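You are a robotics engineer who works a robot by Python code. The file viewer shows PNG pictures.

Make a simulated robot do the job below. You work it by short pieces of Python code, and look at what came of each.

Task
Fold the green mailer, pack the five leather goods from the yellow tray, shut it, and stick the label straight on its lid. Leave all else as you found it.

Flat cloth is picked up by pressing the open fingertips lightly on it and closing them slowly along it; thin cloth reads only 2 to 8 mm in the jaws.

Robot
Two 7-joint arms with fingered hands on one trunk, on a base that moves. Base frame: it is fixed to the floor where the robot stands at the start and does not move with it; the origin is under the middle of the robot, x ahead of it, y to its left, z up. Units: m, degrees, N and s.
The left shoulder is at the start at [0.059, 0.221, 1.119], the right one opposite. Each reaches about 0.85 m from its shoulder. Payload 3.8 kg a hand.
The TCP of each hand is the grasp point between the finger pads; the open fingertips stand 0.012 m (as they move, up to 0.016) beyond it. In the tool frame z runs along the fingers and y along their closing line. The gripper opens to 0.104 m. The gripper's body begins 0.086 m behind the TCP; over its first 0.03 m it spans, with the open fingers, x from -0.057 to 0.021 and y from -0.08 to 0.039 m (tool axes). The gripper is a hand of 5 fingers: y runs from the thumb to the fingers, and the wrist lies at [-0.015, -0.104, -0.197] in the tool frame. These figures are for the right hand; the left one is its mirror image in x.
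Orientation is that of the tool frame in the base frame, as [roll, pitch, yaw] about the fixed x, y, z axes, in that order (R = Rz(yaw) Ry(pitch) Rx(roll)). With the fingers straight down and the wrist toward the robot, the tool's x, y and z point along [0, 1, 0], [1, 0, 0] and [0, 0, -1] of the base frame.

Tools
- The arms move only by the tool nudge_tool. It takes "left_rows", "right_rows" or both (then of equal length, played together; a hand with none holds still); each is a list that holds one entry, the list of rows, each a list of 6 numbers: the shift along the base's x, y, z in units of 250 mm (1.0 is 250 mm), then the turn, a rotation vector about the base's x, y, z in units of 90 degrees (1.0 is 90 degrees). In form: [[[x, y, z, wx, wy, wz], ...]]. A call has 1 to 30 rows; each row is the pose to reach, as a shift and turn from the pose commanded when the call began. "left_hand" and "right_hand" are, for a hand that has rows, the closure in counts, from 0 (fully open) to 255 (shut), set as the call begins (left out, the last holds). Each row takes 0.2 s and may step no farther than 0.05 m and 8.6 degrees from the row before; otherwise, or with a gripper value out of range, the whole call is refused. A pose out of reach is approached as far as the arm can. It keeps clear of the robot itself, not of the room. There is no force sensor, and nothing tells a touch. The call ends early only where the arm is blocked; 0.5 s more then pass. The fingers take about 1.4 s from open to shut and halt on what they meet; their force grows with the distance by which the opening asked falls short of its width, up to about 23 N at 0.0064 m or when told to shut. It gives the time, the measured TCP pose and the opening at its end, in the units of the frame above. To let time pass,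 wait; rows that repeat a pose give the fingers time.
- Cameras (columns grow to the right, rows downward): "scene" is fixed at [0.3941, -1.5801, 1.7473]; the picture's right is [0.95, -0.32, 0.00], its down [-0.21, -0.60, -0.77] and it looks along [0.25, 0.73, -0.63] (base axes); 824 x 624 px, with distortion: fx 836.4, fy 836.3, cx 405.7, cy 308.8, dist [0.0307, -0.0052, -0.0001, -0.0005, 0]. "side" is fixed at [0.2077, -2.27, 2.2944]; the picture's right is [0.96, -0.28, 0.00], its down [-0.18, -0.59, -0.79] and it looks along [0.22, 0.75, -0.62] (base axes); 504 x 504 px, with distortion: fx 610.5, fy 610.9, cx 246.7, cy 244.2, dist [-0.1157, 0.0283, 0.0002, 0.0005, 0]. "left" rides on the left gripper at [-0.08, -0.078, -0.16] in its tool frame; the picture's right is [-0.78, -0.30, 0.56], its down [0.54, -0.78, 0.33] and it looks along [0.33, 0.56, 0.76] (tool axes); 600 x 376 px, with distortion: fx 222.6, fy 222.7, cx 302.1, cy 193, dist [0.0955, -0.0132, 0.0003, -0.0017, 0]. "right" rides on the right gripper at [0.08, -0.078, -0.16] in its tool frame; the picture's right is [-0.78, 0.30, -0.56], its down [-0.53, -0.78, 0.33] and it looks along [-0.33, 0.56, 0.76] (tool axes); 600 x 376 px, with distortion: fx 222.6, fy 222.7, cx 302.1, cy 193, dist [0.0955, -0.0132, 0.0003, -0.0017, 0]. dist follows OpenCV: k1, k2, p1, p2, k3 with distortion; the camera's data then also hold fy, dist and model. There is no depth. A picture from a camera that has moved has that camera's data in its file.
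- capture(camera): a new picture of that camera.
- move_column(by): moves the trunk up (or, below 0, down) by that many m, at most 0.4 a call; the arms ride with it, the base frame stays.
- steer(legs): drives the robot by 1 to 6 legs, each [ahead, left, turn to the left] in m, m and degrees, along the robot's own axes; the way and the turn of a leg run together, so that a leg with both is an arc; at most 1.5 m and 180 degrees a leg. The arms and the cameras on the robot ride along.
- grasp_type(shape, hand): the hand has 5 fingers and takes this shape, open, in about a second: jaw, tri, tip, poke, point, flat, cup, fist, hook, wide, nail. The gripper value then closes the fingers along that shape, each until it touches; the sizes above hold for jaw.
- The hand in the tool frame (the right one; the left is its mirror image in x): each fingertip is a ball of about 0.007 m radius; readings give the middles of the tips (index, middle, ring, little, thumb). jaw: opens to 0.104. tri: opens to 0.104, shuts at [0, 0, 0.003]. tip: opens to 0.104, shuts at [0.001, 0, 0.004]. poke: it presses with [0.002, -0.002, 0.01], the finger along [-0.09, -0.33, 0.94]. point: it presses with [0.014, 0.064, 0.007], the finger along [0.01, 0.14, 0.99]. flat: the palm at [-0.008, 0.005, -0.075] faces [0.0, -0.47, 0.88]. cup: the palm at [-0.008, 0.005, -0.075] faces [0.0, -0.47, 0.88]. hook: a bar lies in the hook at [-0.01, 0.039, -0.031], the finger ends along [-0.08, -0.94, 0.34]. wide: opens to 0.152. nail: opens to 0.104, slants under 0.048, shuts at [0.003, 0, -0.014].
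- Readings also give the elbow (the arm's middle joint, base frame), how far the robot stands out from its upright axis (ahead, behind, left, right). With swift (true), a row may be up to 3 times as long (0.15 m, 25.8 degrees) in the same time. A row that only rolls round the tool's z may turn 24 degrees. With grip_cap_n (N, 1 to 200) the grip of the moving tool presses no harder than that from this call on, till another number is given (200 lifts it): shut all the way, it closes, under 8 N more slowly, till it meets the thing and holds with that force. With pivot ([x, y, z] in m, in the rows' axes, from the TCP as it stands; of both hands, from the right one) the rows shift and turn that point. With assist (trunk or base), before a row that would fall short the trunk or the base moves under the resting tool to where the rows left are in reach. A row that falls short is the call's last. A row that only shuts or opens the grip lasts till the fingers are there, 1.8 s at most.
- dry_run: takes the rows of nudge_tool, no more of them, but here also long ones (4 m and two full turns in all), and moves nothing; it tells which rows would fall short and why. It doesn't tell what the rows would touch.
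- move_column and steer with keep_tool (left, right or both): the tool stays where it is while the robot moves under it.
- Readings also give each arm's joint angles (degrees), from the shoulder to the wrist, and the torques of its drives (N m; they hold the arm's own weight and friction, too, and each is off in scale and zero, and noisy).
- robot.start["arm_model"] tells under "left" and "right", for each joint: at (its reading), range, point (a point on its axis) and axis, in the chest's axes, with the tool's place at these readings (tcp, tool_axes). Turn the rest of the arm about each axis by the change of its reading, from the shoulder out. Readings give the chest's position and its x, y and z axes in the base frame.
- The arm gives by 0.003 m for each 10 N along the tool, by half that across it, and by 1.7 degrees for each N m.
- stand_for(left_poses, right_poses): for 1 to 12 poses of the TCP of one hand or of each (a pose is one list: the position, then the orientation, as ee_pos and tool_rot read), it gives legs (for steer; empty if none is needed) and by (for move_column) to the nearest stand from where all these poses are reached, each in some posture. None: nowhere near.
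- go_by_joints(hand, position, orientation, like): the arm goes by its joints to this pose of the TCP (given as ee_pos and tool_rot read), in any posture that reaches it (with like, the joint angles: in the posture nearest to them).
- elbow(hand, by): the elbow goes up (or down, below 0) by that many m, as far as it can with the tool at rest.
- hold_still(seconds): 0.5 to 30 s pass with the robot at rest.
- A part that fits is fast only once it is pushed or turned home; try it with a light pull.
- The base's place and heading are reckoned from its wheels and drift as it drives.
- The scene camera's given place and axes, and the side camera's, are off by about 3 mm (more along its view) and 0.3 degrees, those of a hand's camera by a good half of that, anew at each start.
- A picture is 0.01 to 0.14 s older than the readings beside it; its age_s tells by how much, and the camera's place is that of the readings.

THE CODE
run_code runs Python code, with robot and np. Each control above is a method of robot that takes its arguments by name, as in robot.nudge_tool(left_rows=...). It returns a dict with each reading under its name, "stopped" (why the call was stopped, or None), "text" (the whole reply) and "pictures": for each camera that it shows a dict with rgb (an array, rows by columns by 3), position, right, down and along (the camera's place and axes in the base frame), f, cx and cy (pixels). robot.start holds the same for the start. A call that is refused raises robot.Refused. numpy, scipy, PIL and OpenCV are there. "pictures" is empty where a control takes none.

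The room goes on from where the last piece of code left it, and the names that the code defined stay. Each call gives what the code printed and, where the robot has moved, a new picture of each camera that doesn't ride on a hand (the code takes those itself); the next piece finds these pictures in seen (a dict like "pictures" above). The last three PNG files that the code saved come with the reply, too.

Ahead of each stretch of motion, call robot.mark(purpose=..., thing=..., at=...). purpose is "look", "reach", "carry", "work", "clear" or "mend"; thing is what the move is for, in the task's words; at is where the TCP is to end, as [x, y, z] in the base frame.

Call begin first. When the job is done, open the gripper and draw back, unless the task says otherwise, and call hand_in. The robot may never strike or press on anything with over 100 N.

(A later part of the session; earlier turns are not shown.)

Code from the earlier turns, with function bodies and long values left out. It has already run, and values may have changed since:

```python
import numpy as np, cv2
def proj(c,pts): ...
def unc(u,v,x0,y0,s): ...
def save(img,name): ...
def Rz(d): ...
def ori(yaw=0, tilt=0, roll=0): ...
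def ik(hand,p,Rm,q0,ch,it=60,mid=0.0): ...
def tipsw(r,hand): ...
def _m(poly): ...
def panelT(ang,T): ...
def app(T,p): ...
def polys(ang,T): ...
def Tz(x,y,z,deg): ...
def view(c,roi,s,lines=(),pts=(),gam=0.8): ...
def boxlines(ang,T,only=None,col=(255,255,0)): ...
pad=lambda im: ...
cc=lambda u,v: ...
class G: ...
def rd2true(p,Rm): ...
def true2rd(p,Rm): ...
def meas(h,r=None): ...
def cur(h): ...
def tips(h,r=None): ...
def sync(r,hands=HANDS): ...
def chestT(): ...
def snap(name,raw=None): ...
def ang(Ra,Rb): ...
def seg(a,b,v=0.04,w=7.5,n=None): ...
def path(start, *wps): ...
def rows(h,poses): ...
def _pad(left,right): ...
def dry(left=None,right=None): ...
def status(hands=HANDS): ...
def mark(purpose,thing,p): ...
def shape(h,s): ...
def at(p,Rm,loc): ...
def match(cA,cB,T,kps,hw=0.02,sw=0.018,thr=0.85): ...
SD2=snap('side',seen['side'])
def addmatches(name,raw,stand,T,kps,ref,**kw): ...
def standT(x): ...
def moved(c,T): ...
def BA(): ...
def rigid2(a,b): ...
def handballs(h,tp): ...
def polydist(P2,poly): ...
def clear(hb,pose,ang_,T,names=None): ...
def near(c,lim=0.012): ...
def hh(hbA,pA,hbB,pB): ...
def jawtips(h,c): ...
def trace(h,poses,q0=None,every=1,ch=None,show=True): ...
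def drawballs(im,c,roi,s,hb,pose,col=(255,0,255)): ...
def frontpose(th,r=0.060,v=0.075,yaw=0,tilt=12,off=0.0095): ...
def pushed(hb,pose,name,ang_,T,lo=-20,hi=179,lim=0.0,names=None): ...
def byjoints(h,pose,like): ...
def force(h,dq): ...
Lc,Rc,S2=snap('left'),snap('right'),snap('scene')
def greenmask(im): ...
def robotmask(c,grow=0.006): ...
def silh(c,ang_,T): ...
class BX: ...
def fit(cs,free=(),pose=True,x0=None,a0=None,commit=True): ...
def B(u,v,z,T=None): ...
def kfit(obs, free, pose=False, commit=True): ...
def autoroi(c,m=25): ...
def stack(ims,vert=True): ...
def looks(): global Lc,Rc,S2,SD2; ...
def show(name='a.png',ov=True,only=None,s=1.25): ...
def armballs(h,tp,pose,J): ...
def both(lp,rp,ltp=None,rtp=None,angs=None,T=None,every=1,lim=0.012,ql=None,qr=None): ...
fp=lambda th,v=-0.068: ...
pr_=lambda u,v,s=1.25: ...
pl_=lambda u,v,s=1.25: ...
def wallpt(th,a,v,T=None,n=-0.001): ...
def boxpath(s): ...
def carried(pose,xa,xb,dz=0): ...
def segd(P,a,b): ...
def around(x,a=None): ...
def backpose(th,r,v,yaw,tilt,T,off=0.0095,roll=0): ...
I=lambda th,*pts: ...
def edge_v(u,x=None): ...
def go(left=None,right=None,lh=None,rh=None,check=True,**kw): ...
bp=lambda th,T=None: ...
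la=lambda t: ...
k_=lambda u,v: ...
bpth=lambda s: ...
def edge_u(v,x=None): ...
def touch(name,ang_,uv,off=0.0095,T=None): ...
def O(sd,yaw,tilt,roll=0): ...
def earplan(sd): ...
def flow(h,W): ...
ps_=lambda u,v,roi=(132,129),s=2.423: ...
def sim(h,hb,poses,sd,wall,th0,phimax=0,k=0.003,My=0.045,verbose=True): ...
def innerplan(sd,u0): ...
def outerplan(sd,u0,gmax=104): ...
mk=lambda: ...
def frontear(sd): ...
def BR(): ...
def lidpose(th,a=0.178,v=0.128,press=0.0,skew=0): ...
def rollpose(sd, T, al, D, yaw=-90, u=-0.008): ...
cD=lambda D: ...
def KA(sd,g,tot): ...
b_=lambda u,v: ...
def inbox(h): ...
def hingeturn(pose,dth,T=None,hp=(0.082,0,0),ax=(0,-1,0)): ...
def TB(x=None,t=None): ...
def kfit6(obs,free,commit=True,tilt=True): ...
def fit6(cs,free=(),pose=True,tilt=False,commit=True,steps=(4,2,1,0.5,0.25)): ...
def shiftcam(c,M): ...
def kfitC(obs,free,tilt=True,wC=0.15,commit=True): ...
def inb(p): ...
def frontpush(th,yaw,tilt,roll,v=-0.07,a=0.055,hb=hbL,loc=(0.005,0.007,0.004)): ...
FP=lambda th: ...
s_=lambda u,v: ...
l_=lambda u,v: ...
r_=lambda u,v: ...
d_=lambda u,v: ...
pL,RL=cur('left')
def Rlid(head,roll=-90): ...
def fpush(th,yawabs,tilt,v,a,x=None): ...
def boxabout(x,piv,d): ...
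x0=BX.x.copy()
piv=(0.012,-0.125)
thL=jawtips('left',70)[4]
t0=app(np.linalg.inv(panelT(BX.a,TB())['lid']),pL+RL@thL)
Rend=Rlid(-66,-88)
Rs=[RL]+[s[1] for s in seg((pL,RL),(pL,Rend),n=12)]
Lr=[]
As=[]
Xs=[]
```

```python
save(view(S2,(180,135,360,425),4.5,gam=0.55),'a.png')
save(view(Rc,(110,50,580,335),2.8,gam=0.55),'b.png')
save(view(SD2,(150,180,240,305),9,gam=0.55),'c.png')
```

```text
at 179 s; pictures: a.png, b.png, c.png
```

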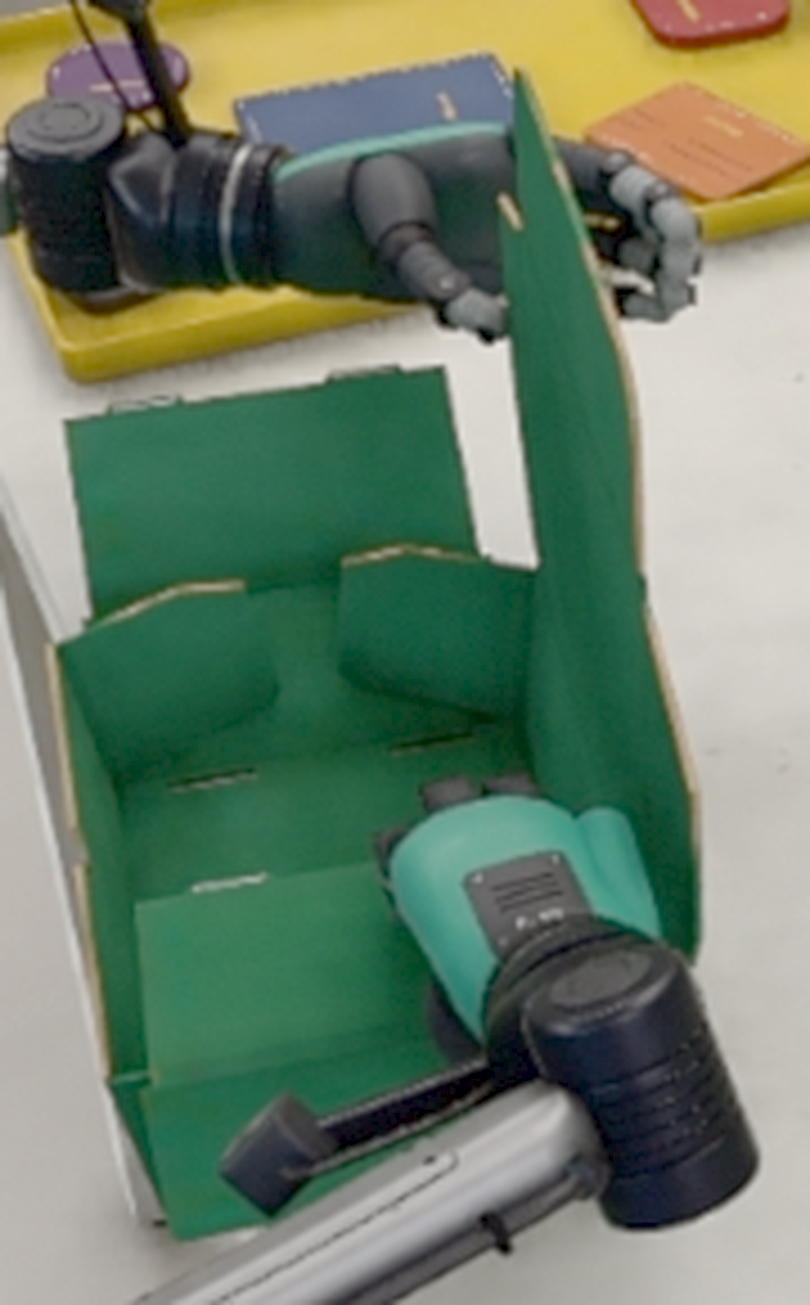

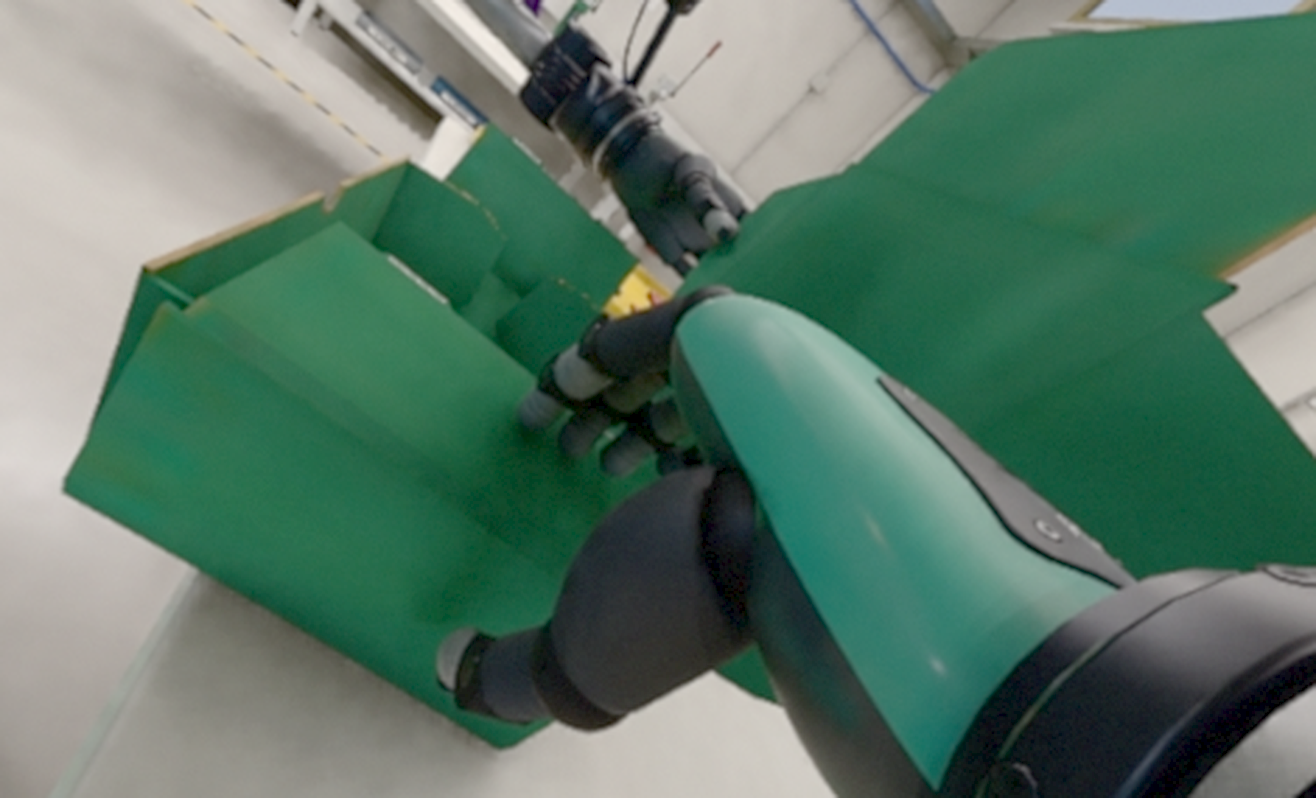

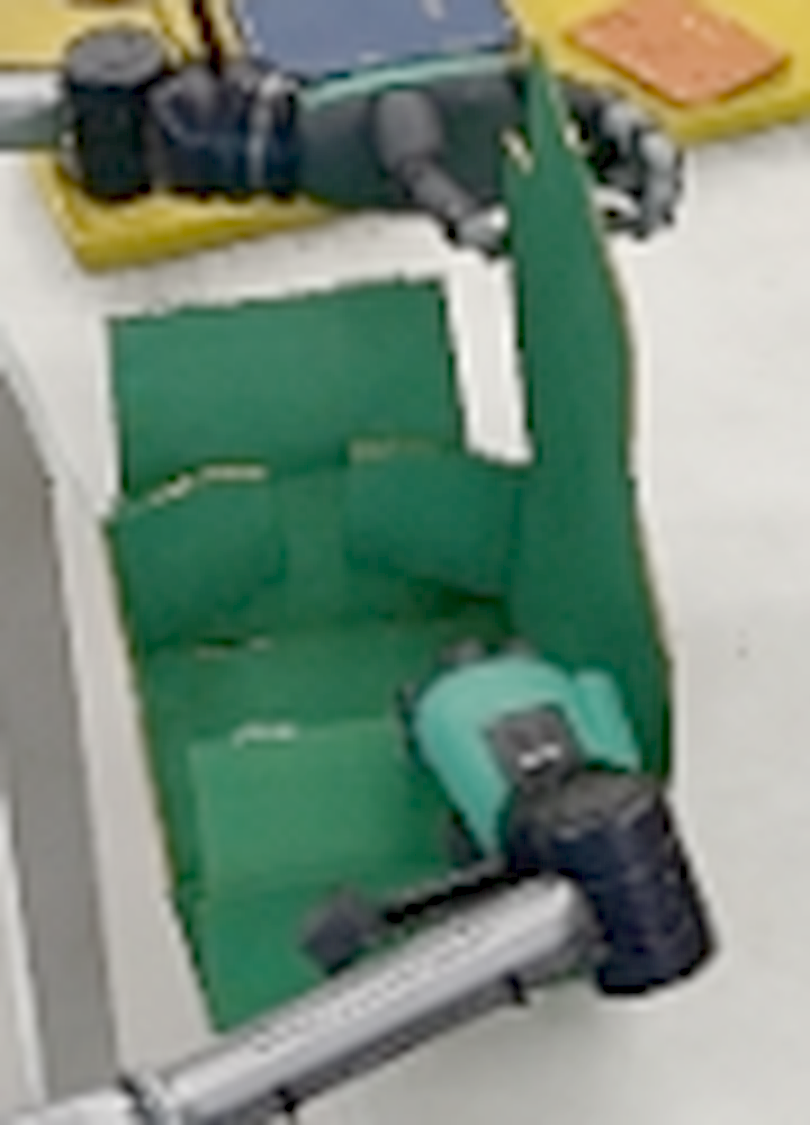

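```python
s_=lambda u,v:unc(u,v,180,135,4.5); r_=lambda u,v:unc(u,v,110,50,2.8)
obs=[(S2,'front',(-.159,.1225),s_(51,645)),(Rc,'front',(-.159,.1225),r_(409,159)),(S2,'front',(-.159,-.1225),s_(108,1080)),(Rc,'front',(-.159,-.1225),r_(143,267)),(Rc,'base',(-.082,-.126),r_(64,489)),(Rc,'base',(.082,-.126),r_(504,749)),(S2,'base',(-.082,-.126),s_(176,1241)),(S2,'base',(-.082,.124),s_(119,787)),(S2,'base',(.082,.124),s_(522,720)),
(Rc,'inR',(-.075,-.286),r_(338,221)),(S2,'inR',(-.075,-.286),s_(135,903)),(Rc,'outR',(-.082,-.203),r_(163,304)),(S2,'outR',(-.082,-.203),s_(142,1096)),(S2,'back',(.159,.1225),s_(534,571)),(S2,'wingR',(.288,-.183),s_(698,790)),(S2,'lid',(.319,-.114),s_(644,580)),(Rc,'lid',(.319,-.114),r_(1238,286)),(Rc,'lid',(.319,.114),r_(846,172)),(S2,'wingL',(.288,.183),s_(500,196)),(Rc,'wingL',(.288,.183),r_(781,189)),(S2,'inL',(-.075,.286),s_(65,421)),(S2,'inL',(.075,.286),s_(444,367)),(Rc,'inL',(-.075,.286),r_(486,125)),
(S2,'efL',(-.141,.199),s_(244,584)),(Rc,'efL',(-.141,.199),r_(505,238)),(S2,'ebL',(.141,.199),s_(343,561)),(Rc,'ebL',(.141,.199),r_(554,277)),(S2,'efL',(-.085,.199),s_(277,690)),(S2,'ebL',(.085,.199),s_(339,673))]
BX.a.update(back=84,lid=0)
kfit6(obs,['front','back','lid','outR','topR','outL','inL','efL','ebL','wingL'],tilt=False)
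ims=[]
for e in (92,110): ims.append(stack([view(Rc,(125,100,265,240),5,boxlines({**BX.a,'efR':e},TB(),['efR','inR','outR','front']),gam=0.55),view(S2,(195,340,265,410),10,boxlines({**BX.a,'efR':e},TB(),['efR','inR','outR','front']),gam=0.55)],False))
save(stack(ims),'b.png')
print([round(edge_u(v),3) for v in (-.126,0,.126)])
print('R tips',np.round(inb(tips('right')),3).tolist(),G.r['right_joint torques'])
```

```text
box [ 0.5052 -0.5243 -3.8733] tilt [0. 0. 0.] {'front': 82.1, 'back': 83.0, 'lid': 4.2, 'ebL': 62.6, 'efL': 67.8, 'topL': 24.0, 'outL': 20.6, 'ebR': 92.0, 'efR': 130.1, 'topR': 45.4, 'outR': 86.0, 'inR': 44.0, 'inL': 25.5, 'wingL': -1.4} 
res [0.6 1.3 0.2 0.6 1.7 3.  0.  1.8 1.3 0.4 0.6 1.6 1.3 1.4 1.4 0.8 8.3 3.1 0.3 2.8 0.3 0.2 0.6 0.8 1.1 0.9 2.1 0.7 1.6]
base corners z [0. 0. 0. 0.]
[np.float64(-0.043), np.float64(-0.061), np.float64(-0.079)]
R tips [[0.015, -0.079, 0.093], [0.032, -0.078, 0.092], [0.048, -0.077, 0.097], [0.064, -0.079, 0.108], [0.029, -0.149, 0.055]] [4.68, 7.59, 4.67, 4.43, 0.0, -0.04, 0.0]
at 179 s; pictures: b.png
```

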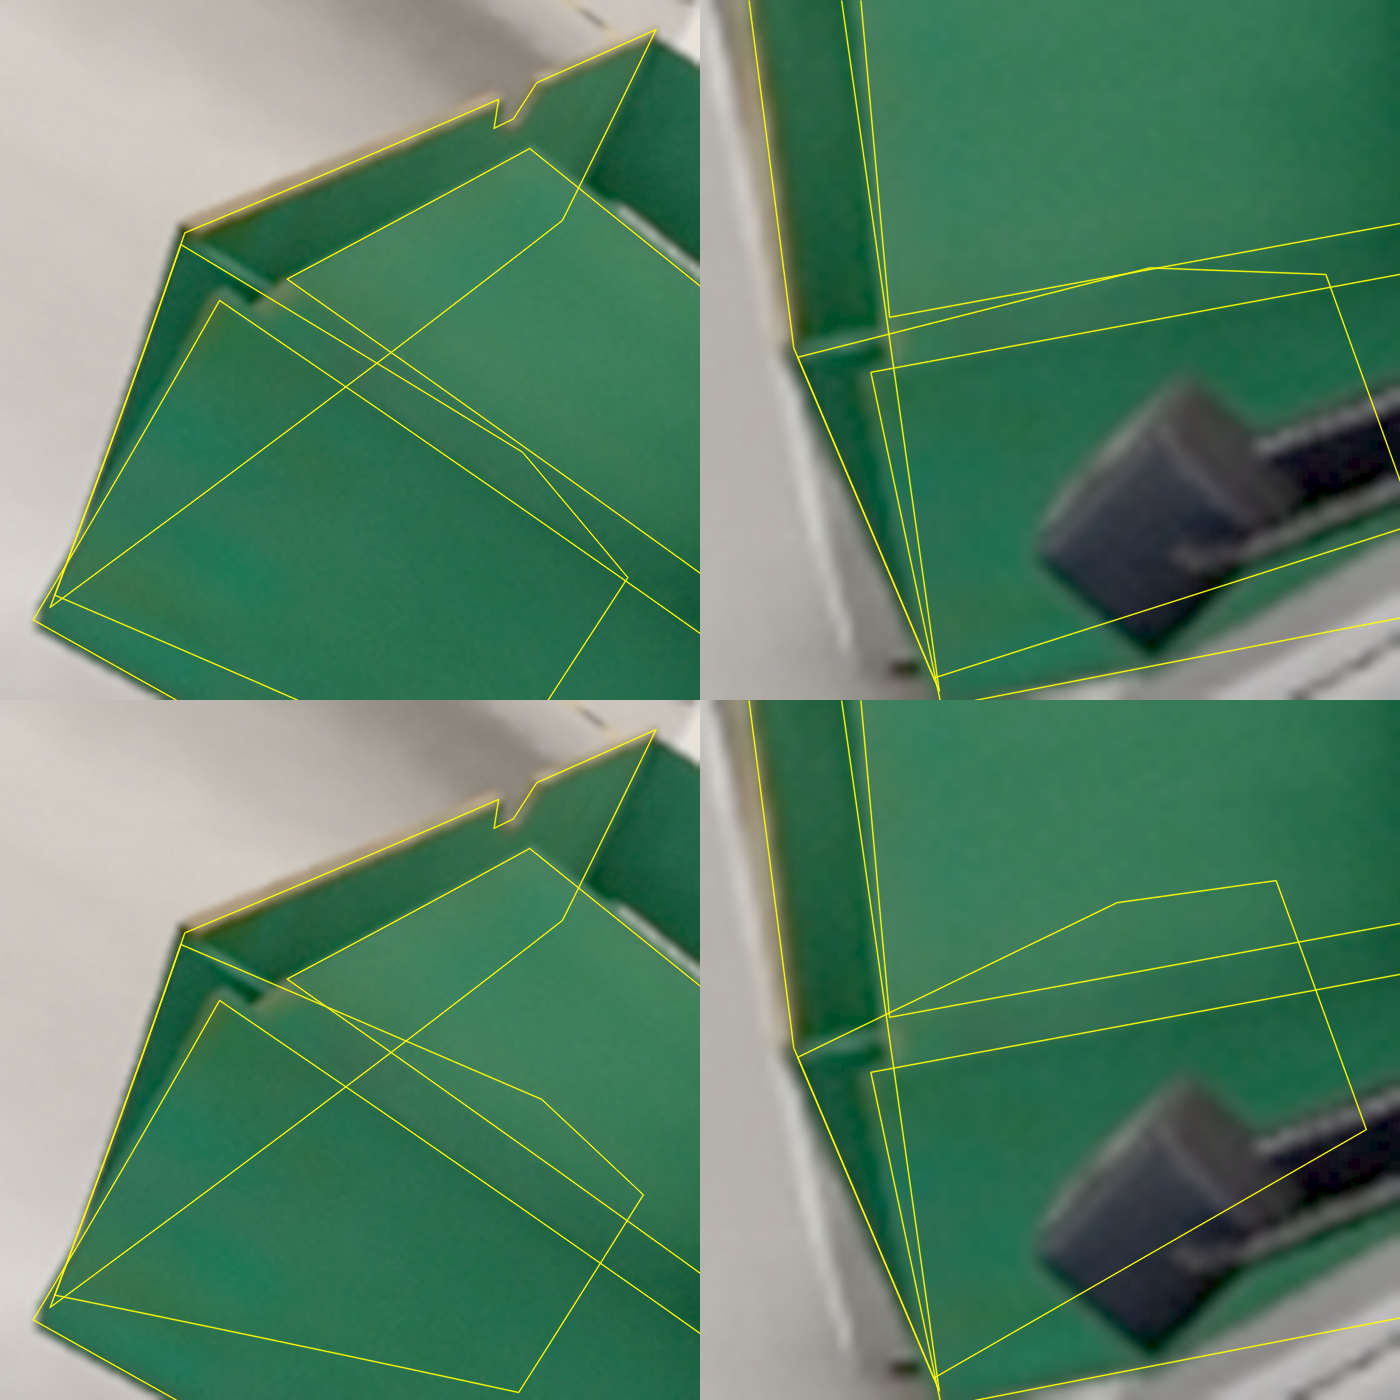

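```python
BX.a.update(efR=90,ebR=90)
def fingerpt(T,r,g=90):
    a=np.radians([g,g+(T-g)/2,T]); d=lambda t:np.array([-np.cos(t),np.sin(t)]); n=np.array([-np.sin(a[2]),-np.cos(a[2])])
    return 0.077*d(a[0])+0.0075*d(a[1])+r*d(a[2])+0.0092*n
def wrap(sd,T,r,zt,u,yaw,x=None,st=-0.0095):
    f=fingerpt(T,r); t=np.array([st,zt]); D=np.linalg.norm(f-t); al=np.degrees(np.arctan2(*(f-t)[::-1])); old=BX.x
    if x is not None: BX.x=np.array(x)
    P=rollpose(sd,t,al,D,yaw,u); BX.x=old; return P,D,al
x0=BX.x.copy(); piv=(0.025,-0.11)
steps=[]
for T,r,zt,dy,yw in ((208,0.047,0.043,1.5,-84),(238,0.047,0.037,4.5,-87),(262,0.047,0.032,8,-90),(270,0.047,0.030,8,-90)):
    x=boxabout(x0,piv,dy); P,D,al=wrap('R',T,r,zt,0.018,yw,x); steps.append((P,cD(D),x,T)); 
    print(T,np.round(P[0],4),round(D,3),round(al),cD(D),near(clear(handballs('right',jawtips('right',cD(D))),P,KA('R',90,T),TB(x)),0.015))
print(np.round(cur('right')[0],4)); trace('right',[s[0] for s in steps])
pL,RL=cur('left'); L1=(pL+BR()@[-0.004,0.09,0.0],RL); both(seg(cur('left'),L1,n=4),None,lim=0.02)
```

```text
208 [ 0.5158 -0.6312  0.8598] 0.066 21 129 inR:mid3 -2 outR:th3 -0 ebR:th3 3
238 [ 0.5157 -0.637   0.8455] 0.05 8 169 inR:mid3 -2 outR:th3 -0 ebR:th3 3 wingR:palm 14 topR:th2 14 lid:palm 15
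262 [ 0.5164 -0.6454  0.8371] 0.033 0 212 inR:mid3 -1 outR:th3 -0 ebR:th3 3 topR:th1 12 lid:palm 14 wingR:palm 14
270 [ 0.5166 -0.6486  0.835 ] 0.026 0 228 inR:mid3 -1 outR:th3 -0 ebR:th3 3 topR:th1 12 lid:palm 14 wingR:palm 14
[ 0.5233 -0.6435  0.8786]
0 [  0  43  -7 106  94 -64 -68] err 0.000 0.0 elb [ 0.2  -0.92  1.01] wr [ 0.51 -0.8   1.01]
1 [ 10  46 -18 105  85 -69 -61] err 0.000 0.0 elb [ 0.24 -0.93  1.02] wr [ 0.53 -0.77  1.03]
2 [ 17  47 -25 103  81 -74 -62] err 0.000 0.0 elb [ 0.26 -0.92  1.03] wr [ 0.54 -0.75  1.03]
3 [ 17  48 -25 103  81 -74 -62] err 0.000 0.0 elb [ 0.26 -0.93  1.04] wr [ 0.54 -0.75  1.03]
0   L[wingL:th3 -1] R[inR:mid3 -4 wingR:palm 6 outR:th3 12 lid:lit1 15 ebR:th3 19]
1   L[wingL:th3 16] R[inR:mid3 -4 wingR:palm 6 outR:th3 12 lid:lit1 15 ebR:th3 19]
2   L[] R[inR:mid3 -4 wingR:palm 6 outR:th3 12 lid:lit1 15 ebR:th3 19]
3   L[] R[inR:mid3 -4 wingR:palm 6 outR:th3 12 lid:lit1 15 ebR:th3 19]
end q [ 17  27 -11  82 114 -32   3] [  7  41  -7  96 105 -77 -81]
at 179 s; pictures: none, as the robot has not moved
```

```python
def offs(h): return (meas(h)[0]-cur(h)[0])
mark('work','green mailer (roll the right inner wall)',steps[2][0][0])
go(left=seg(cur('left'),L1,n=4),right=seg(cur('right'),steps[0][0],n=4),rh=steps[0][1])
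print(G.r['right_joint torques'])
if np.linalg.norm(offs('right'))<0.005:
    go(right=seg(cur('right'),steps[1][0],n=3),rh=steps[1][1]); print(G.r['right_joint torques']); BX.x=steps[1][2].copy(); BX.a.update(KA('R',90,238))
looks(); fit6([S2,SD2,Rc],free=['front','back','lid','outL']); show(only=['base','front','back','lid','outR','inR','topR'])
print('R tips',np.round(inb(tips('right')),3).tolist())
```

```text
left t 180.6 p [ 0.6474 -0.2583  0.9691] off mm [-2.2  1.   0.9] deg 0.5 gap 0.0761 q [ 19  34 -18  82 127 -28  -2]
  right t 180.6 p [ 0.517  -0.6302  0.8613] off mm [1.2 1.  1.5] deg 0.4 gap 0.0517 q [  0  42  -7 106  93 -64 -67]
[2.99, 6.72, 4.5, 4.79, 0.08, 0.06, -0.03]
  right t 181.7 p [ 0.5164 -0.634   0.8467] off mm [0.7 3.  1.2] deg 0.7 gap 0.0426 q [  9  45 -16 105  84 -70 -61]
[5.2, 6.76, 5.04, 4.27, 0.05, -0.05, 0.0]
box [ 0.5047 -0.524  -3.6379] tilt [0. 0. 0.] {'front': 84.0, 'back': 82.0, 'lid': 11.4, 'ebL': 62.6, 'efL': 67.8, 'topL': 24.0, 'outL': 18.6, 'ebR': 90.0, 'efR': 90.0, 'topR': 74.0, 'outR': 90.0, 'inR': 74.0, 'inL': 25.5, 'wingL': -1.4}
scene roi (167, 126, 354, 435) scale 3.042
R tips [[0.012, -0.079, 0.045], [0.029, -0.077, 0.045], [0.046, -0.079, 0.049], [0.061, -0.081, 0.061], [0.019, -0.131, 0.039]]
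at 182 s; pictures: scene, side, a.png
```

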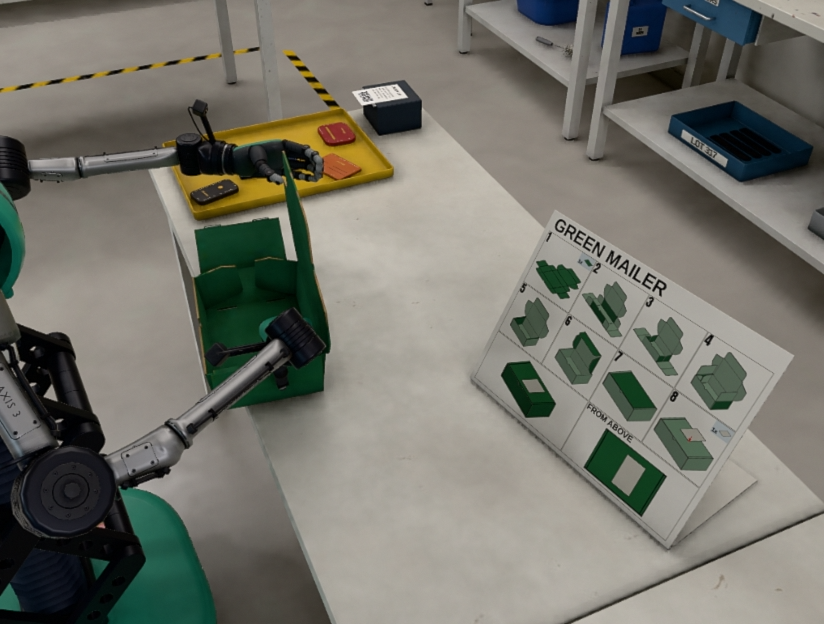

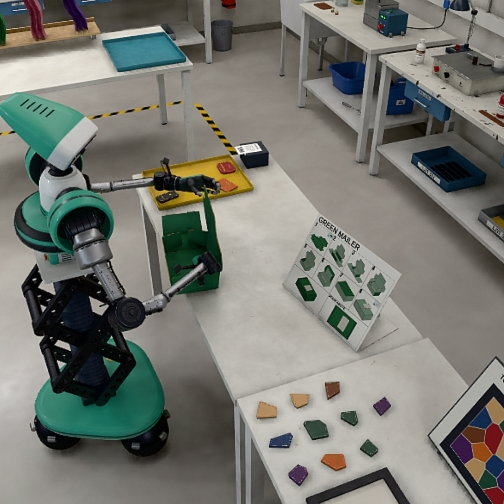

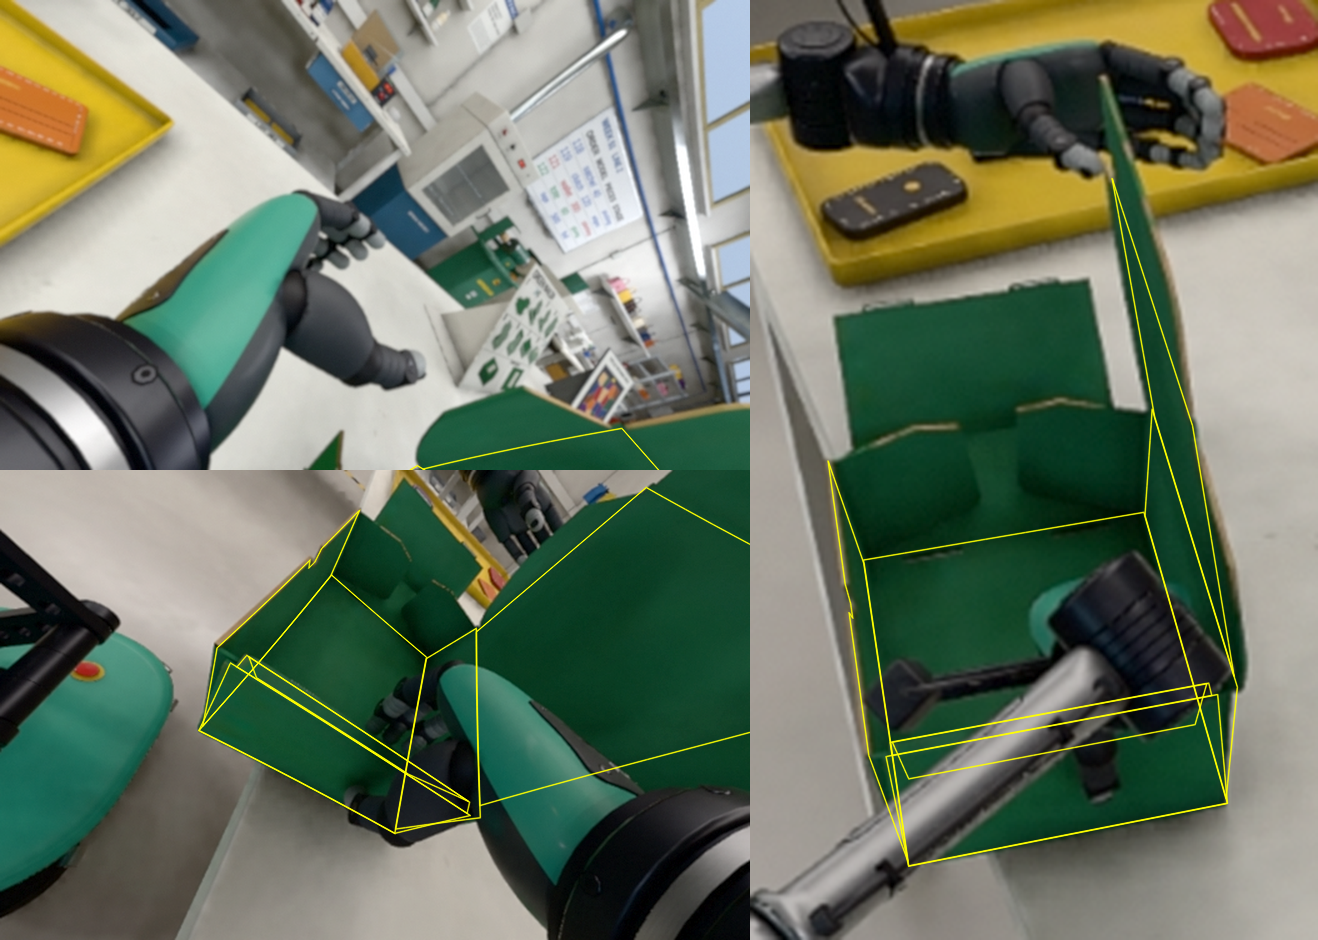

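```python
P1,D,al=wrap('R',270,0.044,0.033,0.018,-88)
P1=(P1[0],ori(BX.x[2]+88,0)); print(np.round(P1[0],4),np.round(cur('right')[0],4))
mark('work','green mailer (press the right inner wall home)',P1[0])
go(right=seg(cur('right'),P1,n=3)+[P1],rh=255)
print(G.r['right_joint torques'],G.r['right_fingertips'])
P2=(P1[0]-[0,0,0.005],P1[1])
go(right=seg(P1,P2,n=2))
print(G.r['right_joint torques'],G.r['right_fingertips']); print(G.r['text'][-300:])
looks(); BX.a.update(KA('R',90,270)); fit6([S2,SD2,Rc],free=['front','back','lid','outL']); show(only=['base','front','back','lid','outR','inR','topR'])
save(view(Rc,(130,60,420,320),4,gam=0.5),'b.png')
```

```text
[ 0.5149 -0.6472  0.838 ] [ 0.5157 -0.637   0.8455]
  right t 183.0 p [ 0.5153 -0.6462  0.8379] off mm [ 0.4  1.  -0.1] deg 0.7 gap 0.0343 q [ 11  46 -19 108  75 -71 -52]
[4.99, 7.53, 5.55, 4.02, -0.03, 0.33, -0.07] [[0.0066, 0.0241, 0.003], [-0.0109, 0.0249, 0.0027], [-0.027, 0.0255, 0.0001], [-0.0419, 0.0236, -0.0121], [0.0006, -0.0158, 0.0]]
  right t 183.9 p [ 0.5145 -0.6463  0.8343] off mm [-0.4  0.9  1.3] deg 0.6 gap 0.0256 q [ 10  46 -19 108  75 -71 -52]
[4.26, 5.95, 4.25, 4.05, 0.25, 0.56, -0.05] [[0.0054, 0.0184, 0.0027], [-0.0108, 0.0194, 0.0024], [-0.0264, 0.0211, 0.0007], [-0.0423, 0.0205, -0.0118], [-0.0006, -0.0098, 0.0005]]
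about the tool's z of: [170.0, -150.0]
trunk travel left (down, up): [-0.301, 0.155]
robot x, y, heading: [0.0933, -0.53, 9.1]
stands out: [0.654, 0.388, 0.448, 0.505]
chest position: [0.0804, -0.5325, 1.2299]
chest axes: [[0.9856, 0.1564, -0.0645], [-0.1567, 0.9876, 0.0001], [0.0637, 0.01, 0.9979]]
box [ 0.5041 -0.5259 -3.9526] tilt [0. 0. 0.] {'front': 86.2, 'back': 83.6, 'lid': 10.0, 'ebL': 62.6, 'efL': 67.8, 'topL': 24.0, 'outL': 17.2, 'ebR': 90.0, 'efR': 90.0, 'topR': 90.0, 'outR': 90.0, 'inR': 90.0, 'inL': 25.5, 'wingL': -1.4}
scene roi (169, 126, 351, 436) scale 3.032
at 184 s; pictures: scene, side, a.png, b.png
```

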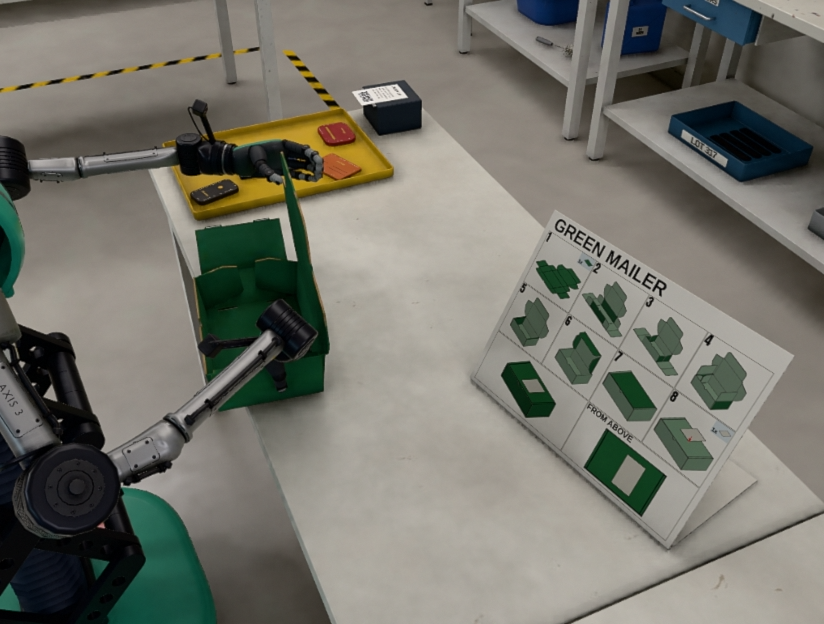

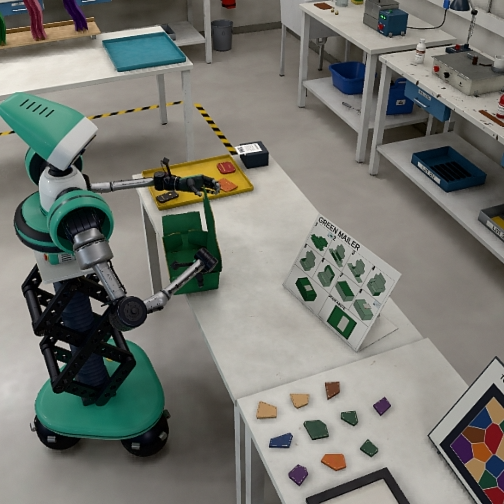

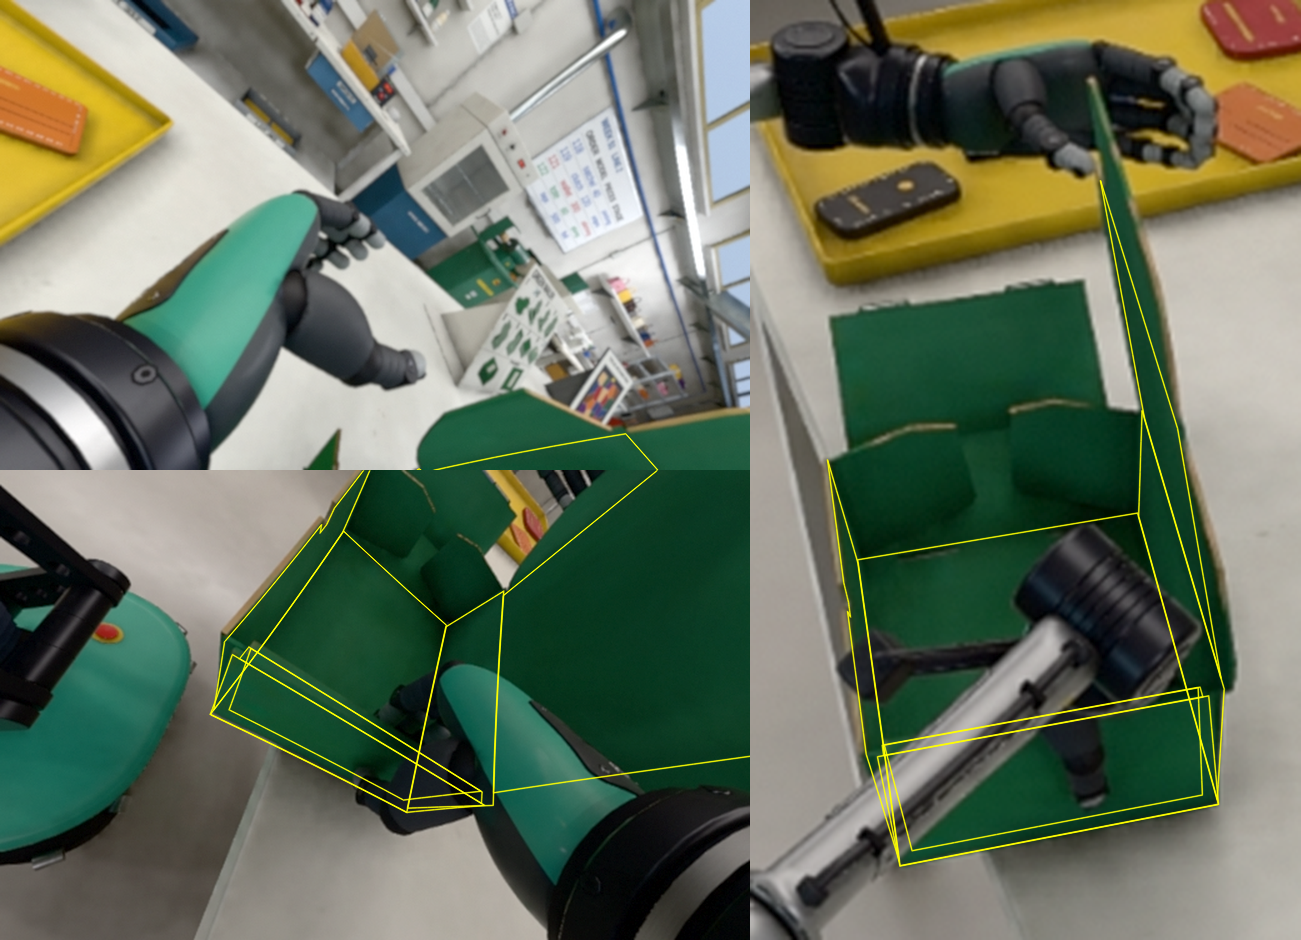

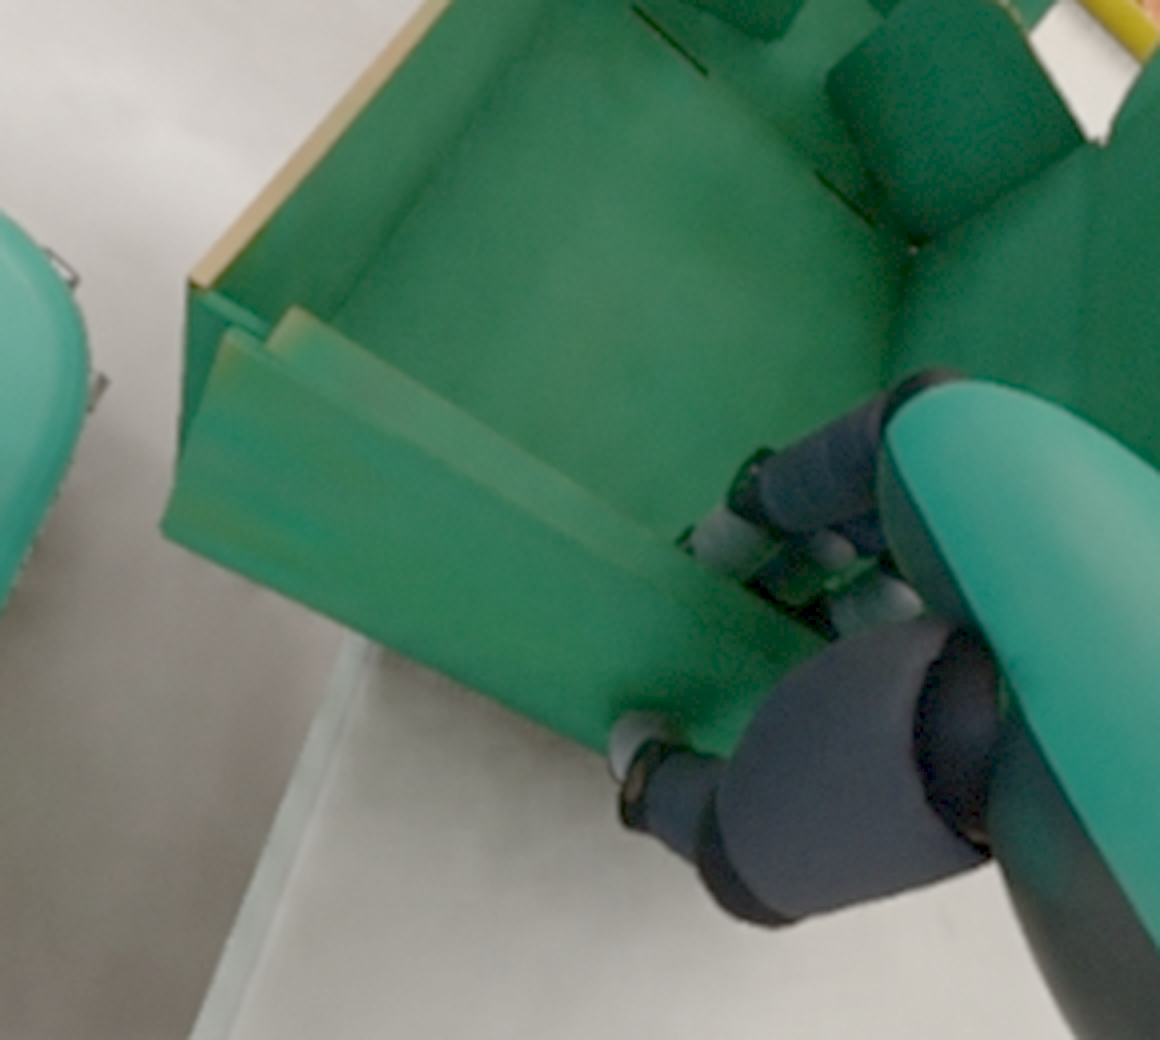

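```python
r=robot.capture(camera='right'); print(r['text'])
def reread():
    r=robot.capture(camera='side')
    if 'right_finger_gap' in r: G.r={**G.r,**{k:v for k,v in r.items() if k!='pictures'}}
    return r
reread(); print('R tips',np.round(inb(tips('right')),4).tolist())
```

```text
taken
R tips [[0.0139, -0.1008, 0.0298], [0.0302, -0.1003, 0.0301], [0.0458, -0.0992, 0.0317], [0.0617, -0.1004, 0.0442], [0.019, -0.1292, 0.0317]]
at 184 s; pictures: none, as the robot has not moved
```

```python
import re,ast
def nowtips(h):
    t=robot.dry_run(**{h+'_rows':[[[0,0,0,0,0,0]]]})['text']; m=re.search(r'as now bent \(base frame\): (\[\[.*?\]\])',t); return app(G.C,np.array(ast.literal_eval(m.group(1))))
print(np.round(inb(nowtips('right')),4).tolist())
Rc=snap('right'); S2=snap('scene')
save(view(Rc,(150,110,300,230),7,boxlines(BX.a,TB(),['outR','topR']),gam=0.5),'b.png')
save(view(S2,(195,340,345,420),7,boxlines(BX.a,TB(),['outR','topR']),gam=0.5),'a.png')
```

```text
[[0.0132, -0.1008, 0.027], [0.0302, -0.1005, 0.027], [0.0462, -0.1002, 0.03], [0.0613, -0.1011, 0.042], [0.0173, -0.1285, 0.03]]
at 184 s; pictures: scene, side, b.png, a.png
```

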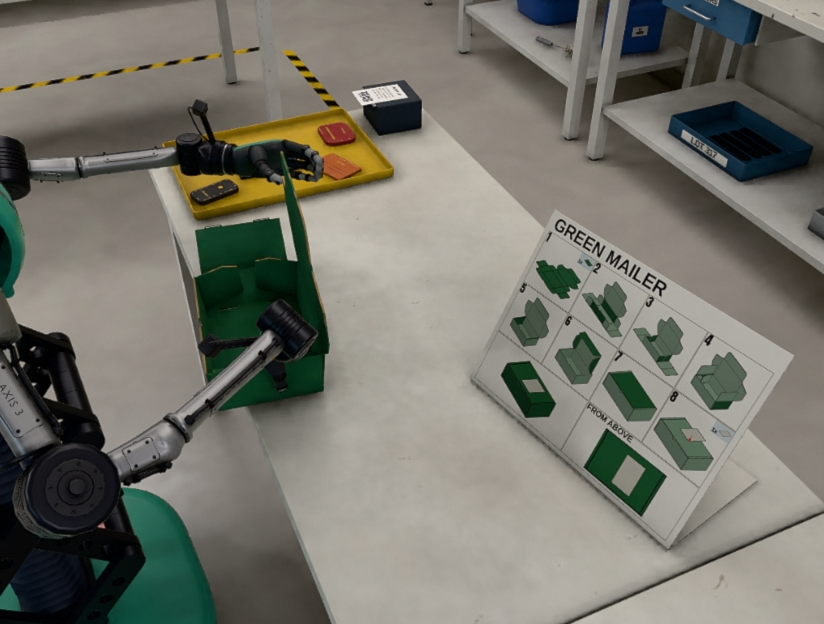

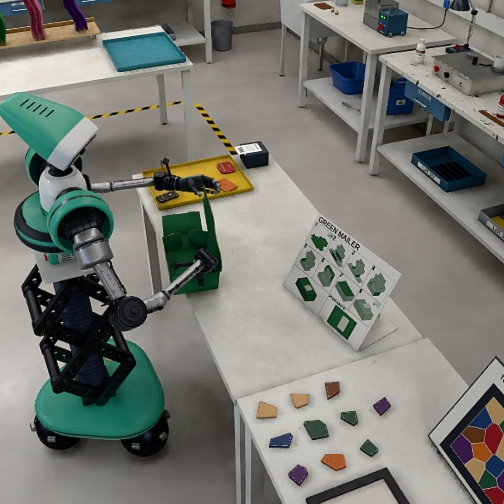

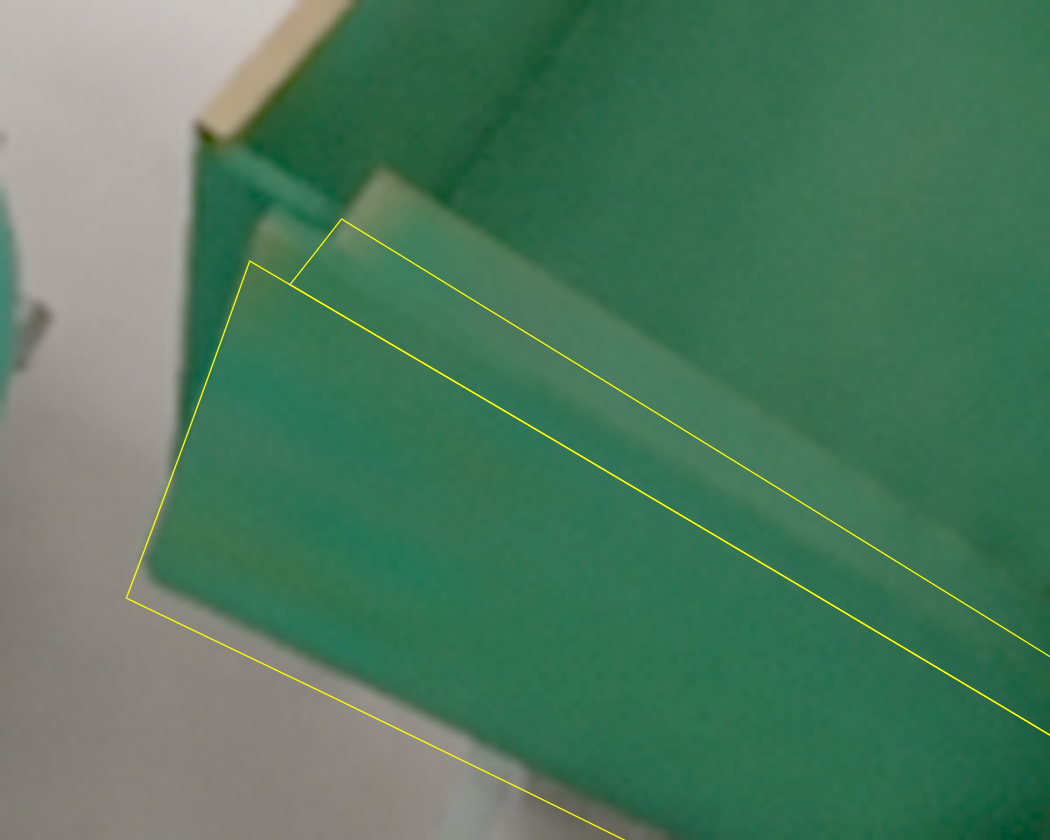

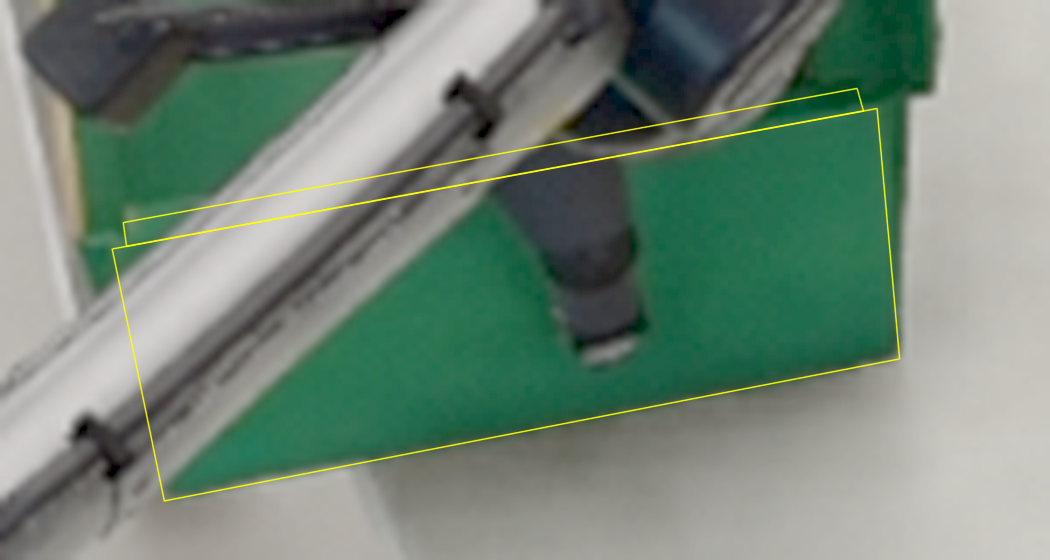

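```python
BX.x=np.array([0.5046,-0.5235,-3.9])
Lhi=rollpose('L',(-0.185,0.125),33,0.08,-78,u=-0.008)
sg_=seg(cur('left'),Lhi,n=10)
Lp=path(cur('left'),(B(0.06,0.285,0.17),sg_[3][1],0.035,8),(*Lhi,0.035,8))
print(len(Lp)); trace('left',Lp,every=2); both(Lp,None,lim=0.04)
for T,al,yw in (((-0.187,0.028),34,-75),((-0.1,0.04),45,-76),((-0.014,0.052),48,-82),((-0.0105,0.04),16,-90)):
    P=rollpose('L',T,al,0.08,yw,u=-0.004); q,e,er,J=ik('left',*P,trace('left',Lp,show=False)[0],chestT(),100,0.05); print(np.round(q),round(e,3),np.round(J[5],2))
```

```text
14
0 [ 18  30 -12  80 123 -37  -9] err 0.000 0.0 elb [ 0.15 -0.14  0.99] wr [ 0.47 -0.11  0.96]
2 [ 19  26  -4  76 118 -54 -21] err 0.000 0.0 elb [ 0.16 -0.16  0.98] wr [ 0.48 -0.08  0.96]
4 [ 22  25   1  73 115 -67 -33] err 0.000 0.0 elb [ 0.17 -0.16  0.98] wr [ 0.48 -0.05  0.97]
6 [ 25  25   1  70 112 -78 -44] err 0.000 0.0 elb [ 0.18 -0.15  0.99] wr [ 0.49 -0.04  0.98]
8 [ 28  27   0  69 110 -86 -55] err 0.000 0.0 elb [ 0.19 -0.15  1.  ] wr [ 0.5  -0.03  1.  ]
10 [ 29  30  -4  71 109 -90 -66] err 0.000 0.0 elb [ 0.19 -0.13  1.01] wr [ 0.5  -0.03  1.02]
12 [ 29  34  -9  76 109 -93 -76] err 0.000 0.0 elb [ 0.19 -0.12  1.02] wr [ 0.5  -0.04  1.05]
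13 [ 29  36 -11  79 108 -93 -80] err 0.000 0.0 elb [ 0.18 -0.11  1.03] wr [ 0.5  -0.05  1.06]
0   L[] R[outR:th3 -4 ebR:th3 -0 inR:idx3 5 wingR:palm 7 lid:palm 7 topR:th1 12 back:lit1 17 efR:th3 19 base:idx3 21 table:idx3 23]
1   L[] R[outR:th3 -4 ebR:th3 -0 inR:idx3 5 wingR:palm 7 lid:palm 7 topR:th1 12 back:lit1 17 efR:th3 19 base:idx3 21 table:idx3 23]
2   L[] R[outR:th3 -4 ebR:th3 -0 inR:idx3 5 wingR:palm 7 lid:palm 7 topR:th1 12 back:lit1 17 efR:th3 19 base:idx3 21 table:idx3 23]
3   L[] R[outR:th3 -4 ebR:th3 -0 inR:idx3 5 wingR:palm 7 lid:palm 7 topR:th1 12 back:lit1 17 efR:th3 19 base:idx3 21 table:idx3 23]
4   L[] R[outR:th3 -4 ebR:th3 -0 inR:idx3 5 wingR:palm 7 lid:palm 7 topR:th1 12 back:lit1 17 efR:th3 19 base:idx3 21 table:idx3 23]
5   L[] R[outR:th3 -4 ebR:th3 -0 inR:idx3 5 wingR:palm 7 lid:palm 7 topR:th1 12 back:lit1 17 efR:th3 19 base:idx3 21 table:idx3 23]
6   L[] R[outR:th3 -4 ebR:th3 -0 inR:idx3 5 wingR:palm 7 lid:palm 7 topR:th1 12 back:lit1 17 efR:th3 19 base:idx3 21 table:idx3 23]
7   L[] R[outR:th3 -4 ebR:th3 -0 inR:idx3 5 wingR:palm 7 lid:palm 7 topR:th1 12 back:lit1 17 efR:th3 19 base:idx3 21 table:idx3 23]
8   L[] R[outR:th3 -4 ebR:th3 -0 inR:idx3 5 wingR:palm 7 lid:palm 7 topR:th1 12 back:lit1 17 efR:th3 19 base:idx3 21 table:idx3 23]
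9   L[] R[outR:th3 -4 ebR:th3 -0 inR:idx3 5 wingR:palm 7 lid:palm 7 topR:th1 12 back:lit1 17 efR:th3 19 base:idx3 21 table:idx3 23]
10   L[] R[outR:th3 -4 ebR:th3 -0 inR:idx3 5 wingR:palm 7 lid:palm 7 topR:th1 12 back:lit1 17 efR:th3 19 base:idx3 21 table:idx3 23]
11   L[] R[outR:th3 -4 ebR:th3 -0 inR:idx3 5 wingR:palm 7 lid:palm 7 topR:th1 12 back:lit1 17 efR:th3 19 base:idx3 21 table:idx3 23]
12   L[] R[outR:th3 -4 ebR:th3 -0 inR:idx3 5 wingR:palm 7 lid:palm 7 topR:th1 12 back:lit1 17 efR:th3 19 base:idx3 21 table:idx3 23]
13   L[] R[outR:th3 -4 ebR:th3 -0 inR:idx3 5 wingR:palm 7 lid:palm 7 topR:th1 12 back:lit1 17 efR:th3 19 base:idx3 21 table:idx3 23]
end q [ 29  36 -11  79 108 -93 -80] [ 15  53 -27 107  79 -65 -51]
[ 27.  32. -14.  65. 106. -89. -94.] 0.0 [ 0.5  -0.05  0.96]
[ 22.  25. -12.  72. 110. -86. -93.] 0.0 [ 0.49 -0.11  0.94]
[ 22.  19. -18.  76. 109. -84. -90.] 0.0 [ 0.51 -0.19  0.94]
[ 33.  24. -36.  84.  86. -81. -74.] 0.0 [ 0.53 -0.27  1.02]
at 184 s; pictures: none, as the robot has not moved
```

```python
mark('reach','green mailer (left inner wall)',rollpose('L',(-0.187,0.028),34,0.08,-75,u=-0.004)[0])
go(left=Lp,lh=96); status(); print(G.r['right_fingertips'],G.r['right_joint torques'])
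looks(); show(only=['base','front','back','outR','inR','topR','outL','inL'])
uv=proj(Lc,B(0,-0.119,0.03))[0].astype(int); print(uv)
roi=(uv[0]-70,uv[1]-55,uv[0]+70,uv[1]+55)
save(stack([view(Lc,roi,6,gam=0.45),view(Lc,roi,6,boxlines(BX.a,TB(),['inR']),gam=0.45)]),'b.png')
```

```text
left t 187.5 p [ 0.5141 -0.2454  0.9508] off mm [-1.1 -0.9 -0.5] deg 0.8 gap 0.0656 q [ 30  42 -18  80 114 -88 -81]
  left t 187.5 p [ 0.5141 -0.2454  0.9508] off mm [-1.1 -0.9 -0.5] deg 0.8 gap 0.0656 q [ 30  42 -18  80 114 -88 -81]
  right t 187.5 p [ 0.5146 -0.646   0.8351] off mm [-0.3  1.2  2.1] deg 0.6 gap 0.0207 q [ 10  46 -19 107  75 -71 -53]
[[0.0061, 0.0167, 0.0036], [-0.0113, 0.0182, 0.0033], [-0.0278, 0.0193, -0.0015], [-0.0432, 0.0176, -0.0115], [0.0002, -0.0096, 0.0002]] [4.31, 5.89, 4.46, 4.14, 0.14, 0.27, 0.0]
scene roi (169, 126, 351, 434) scale 3.052
[365 147]
at 187 s; pictures: scene, side, a.png, b.png
```

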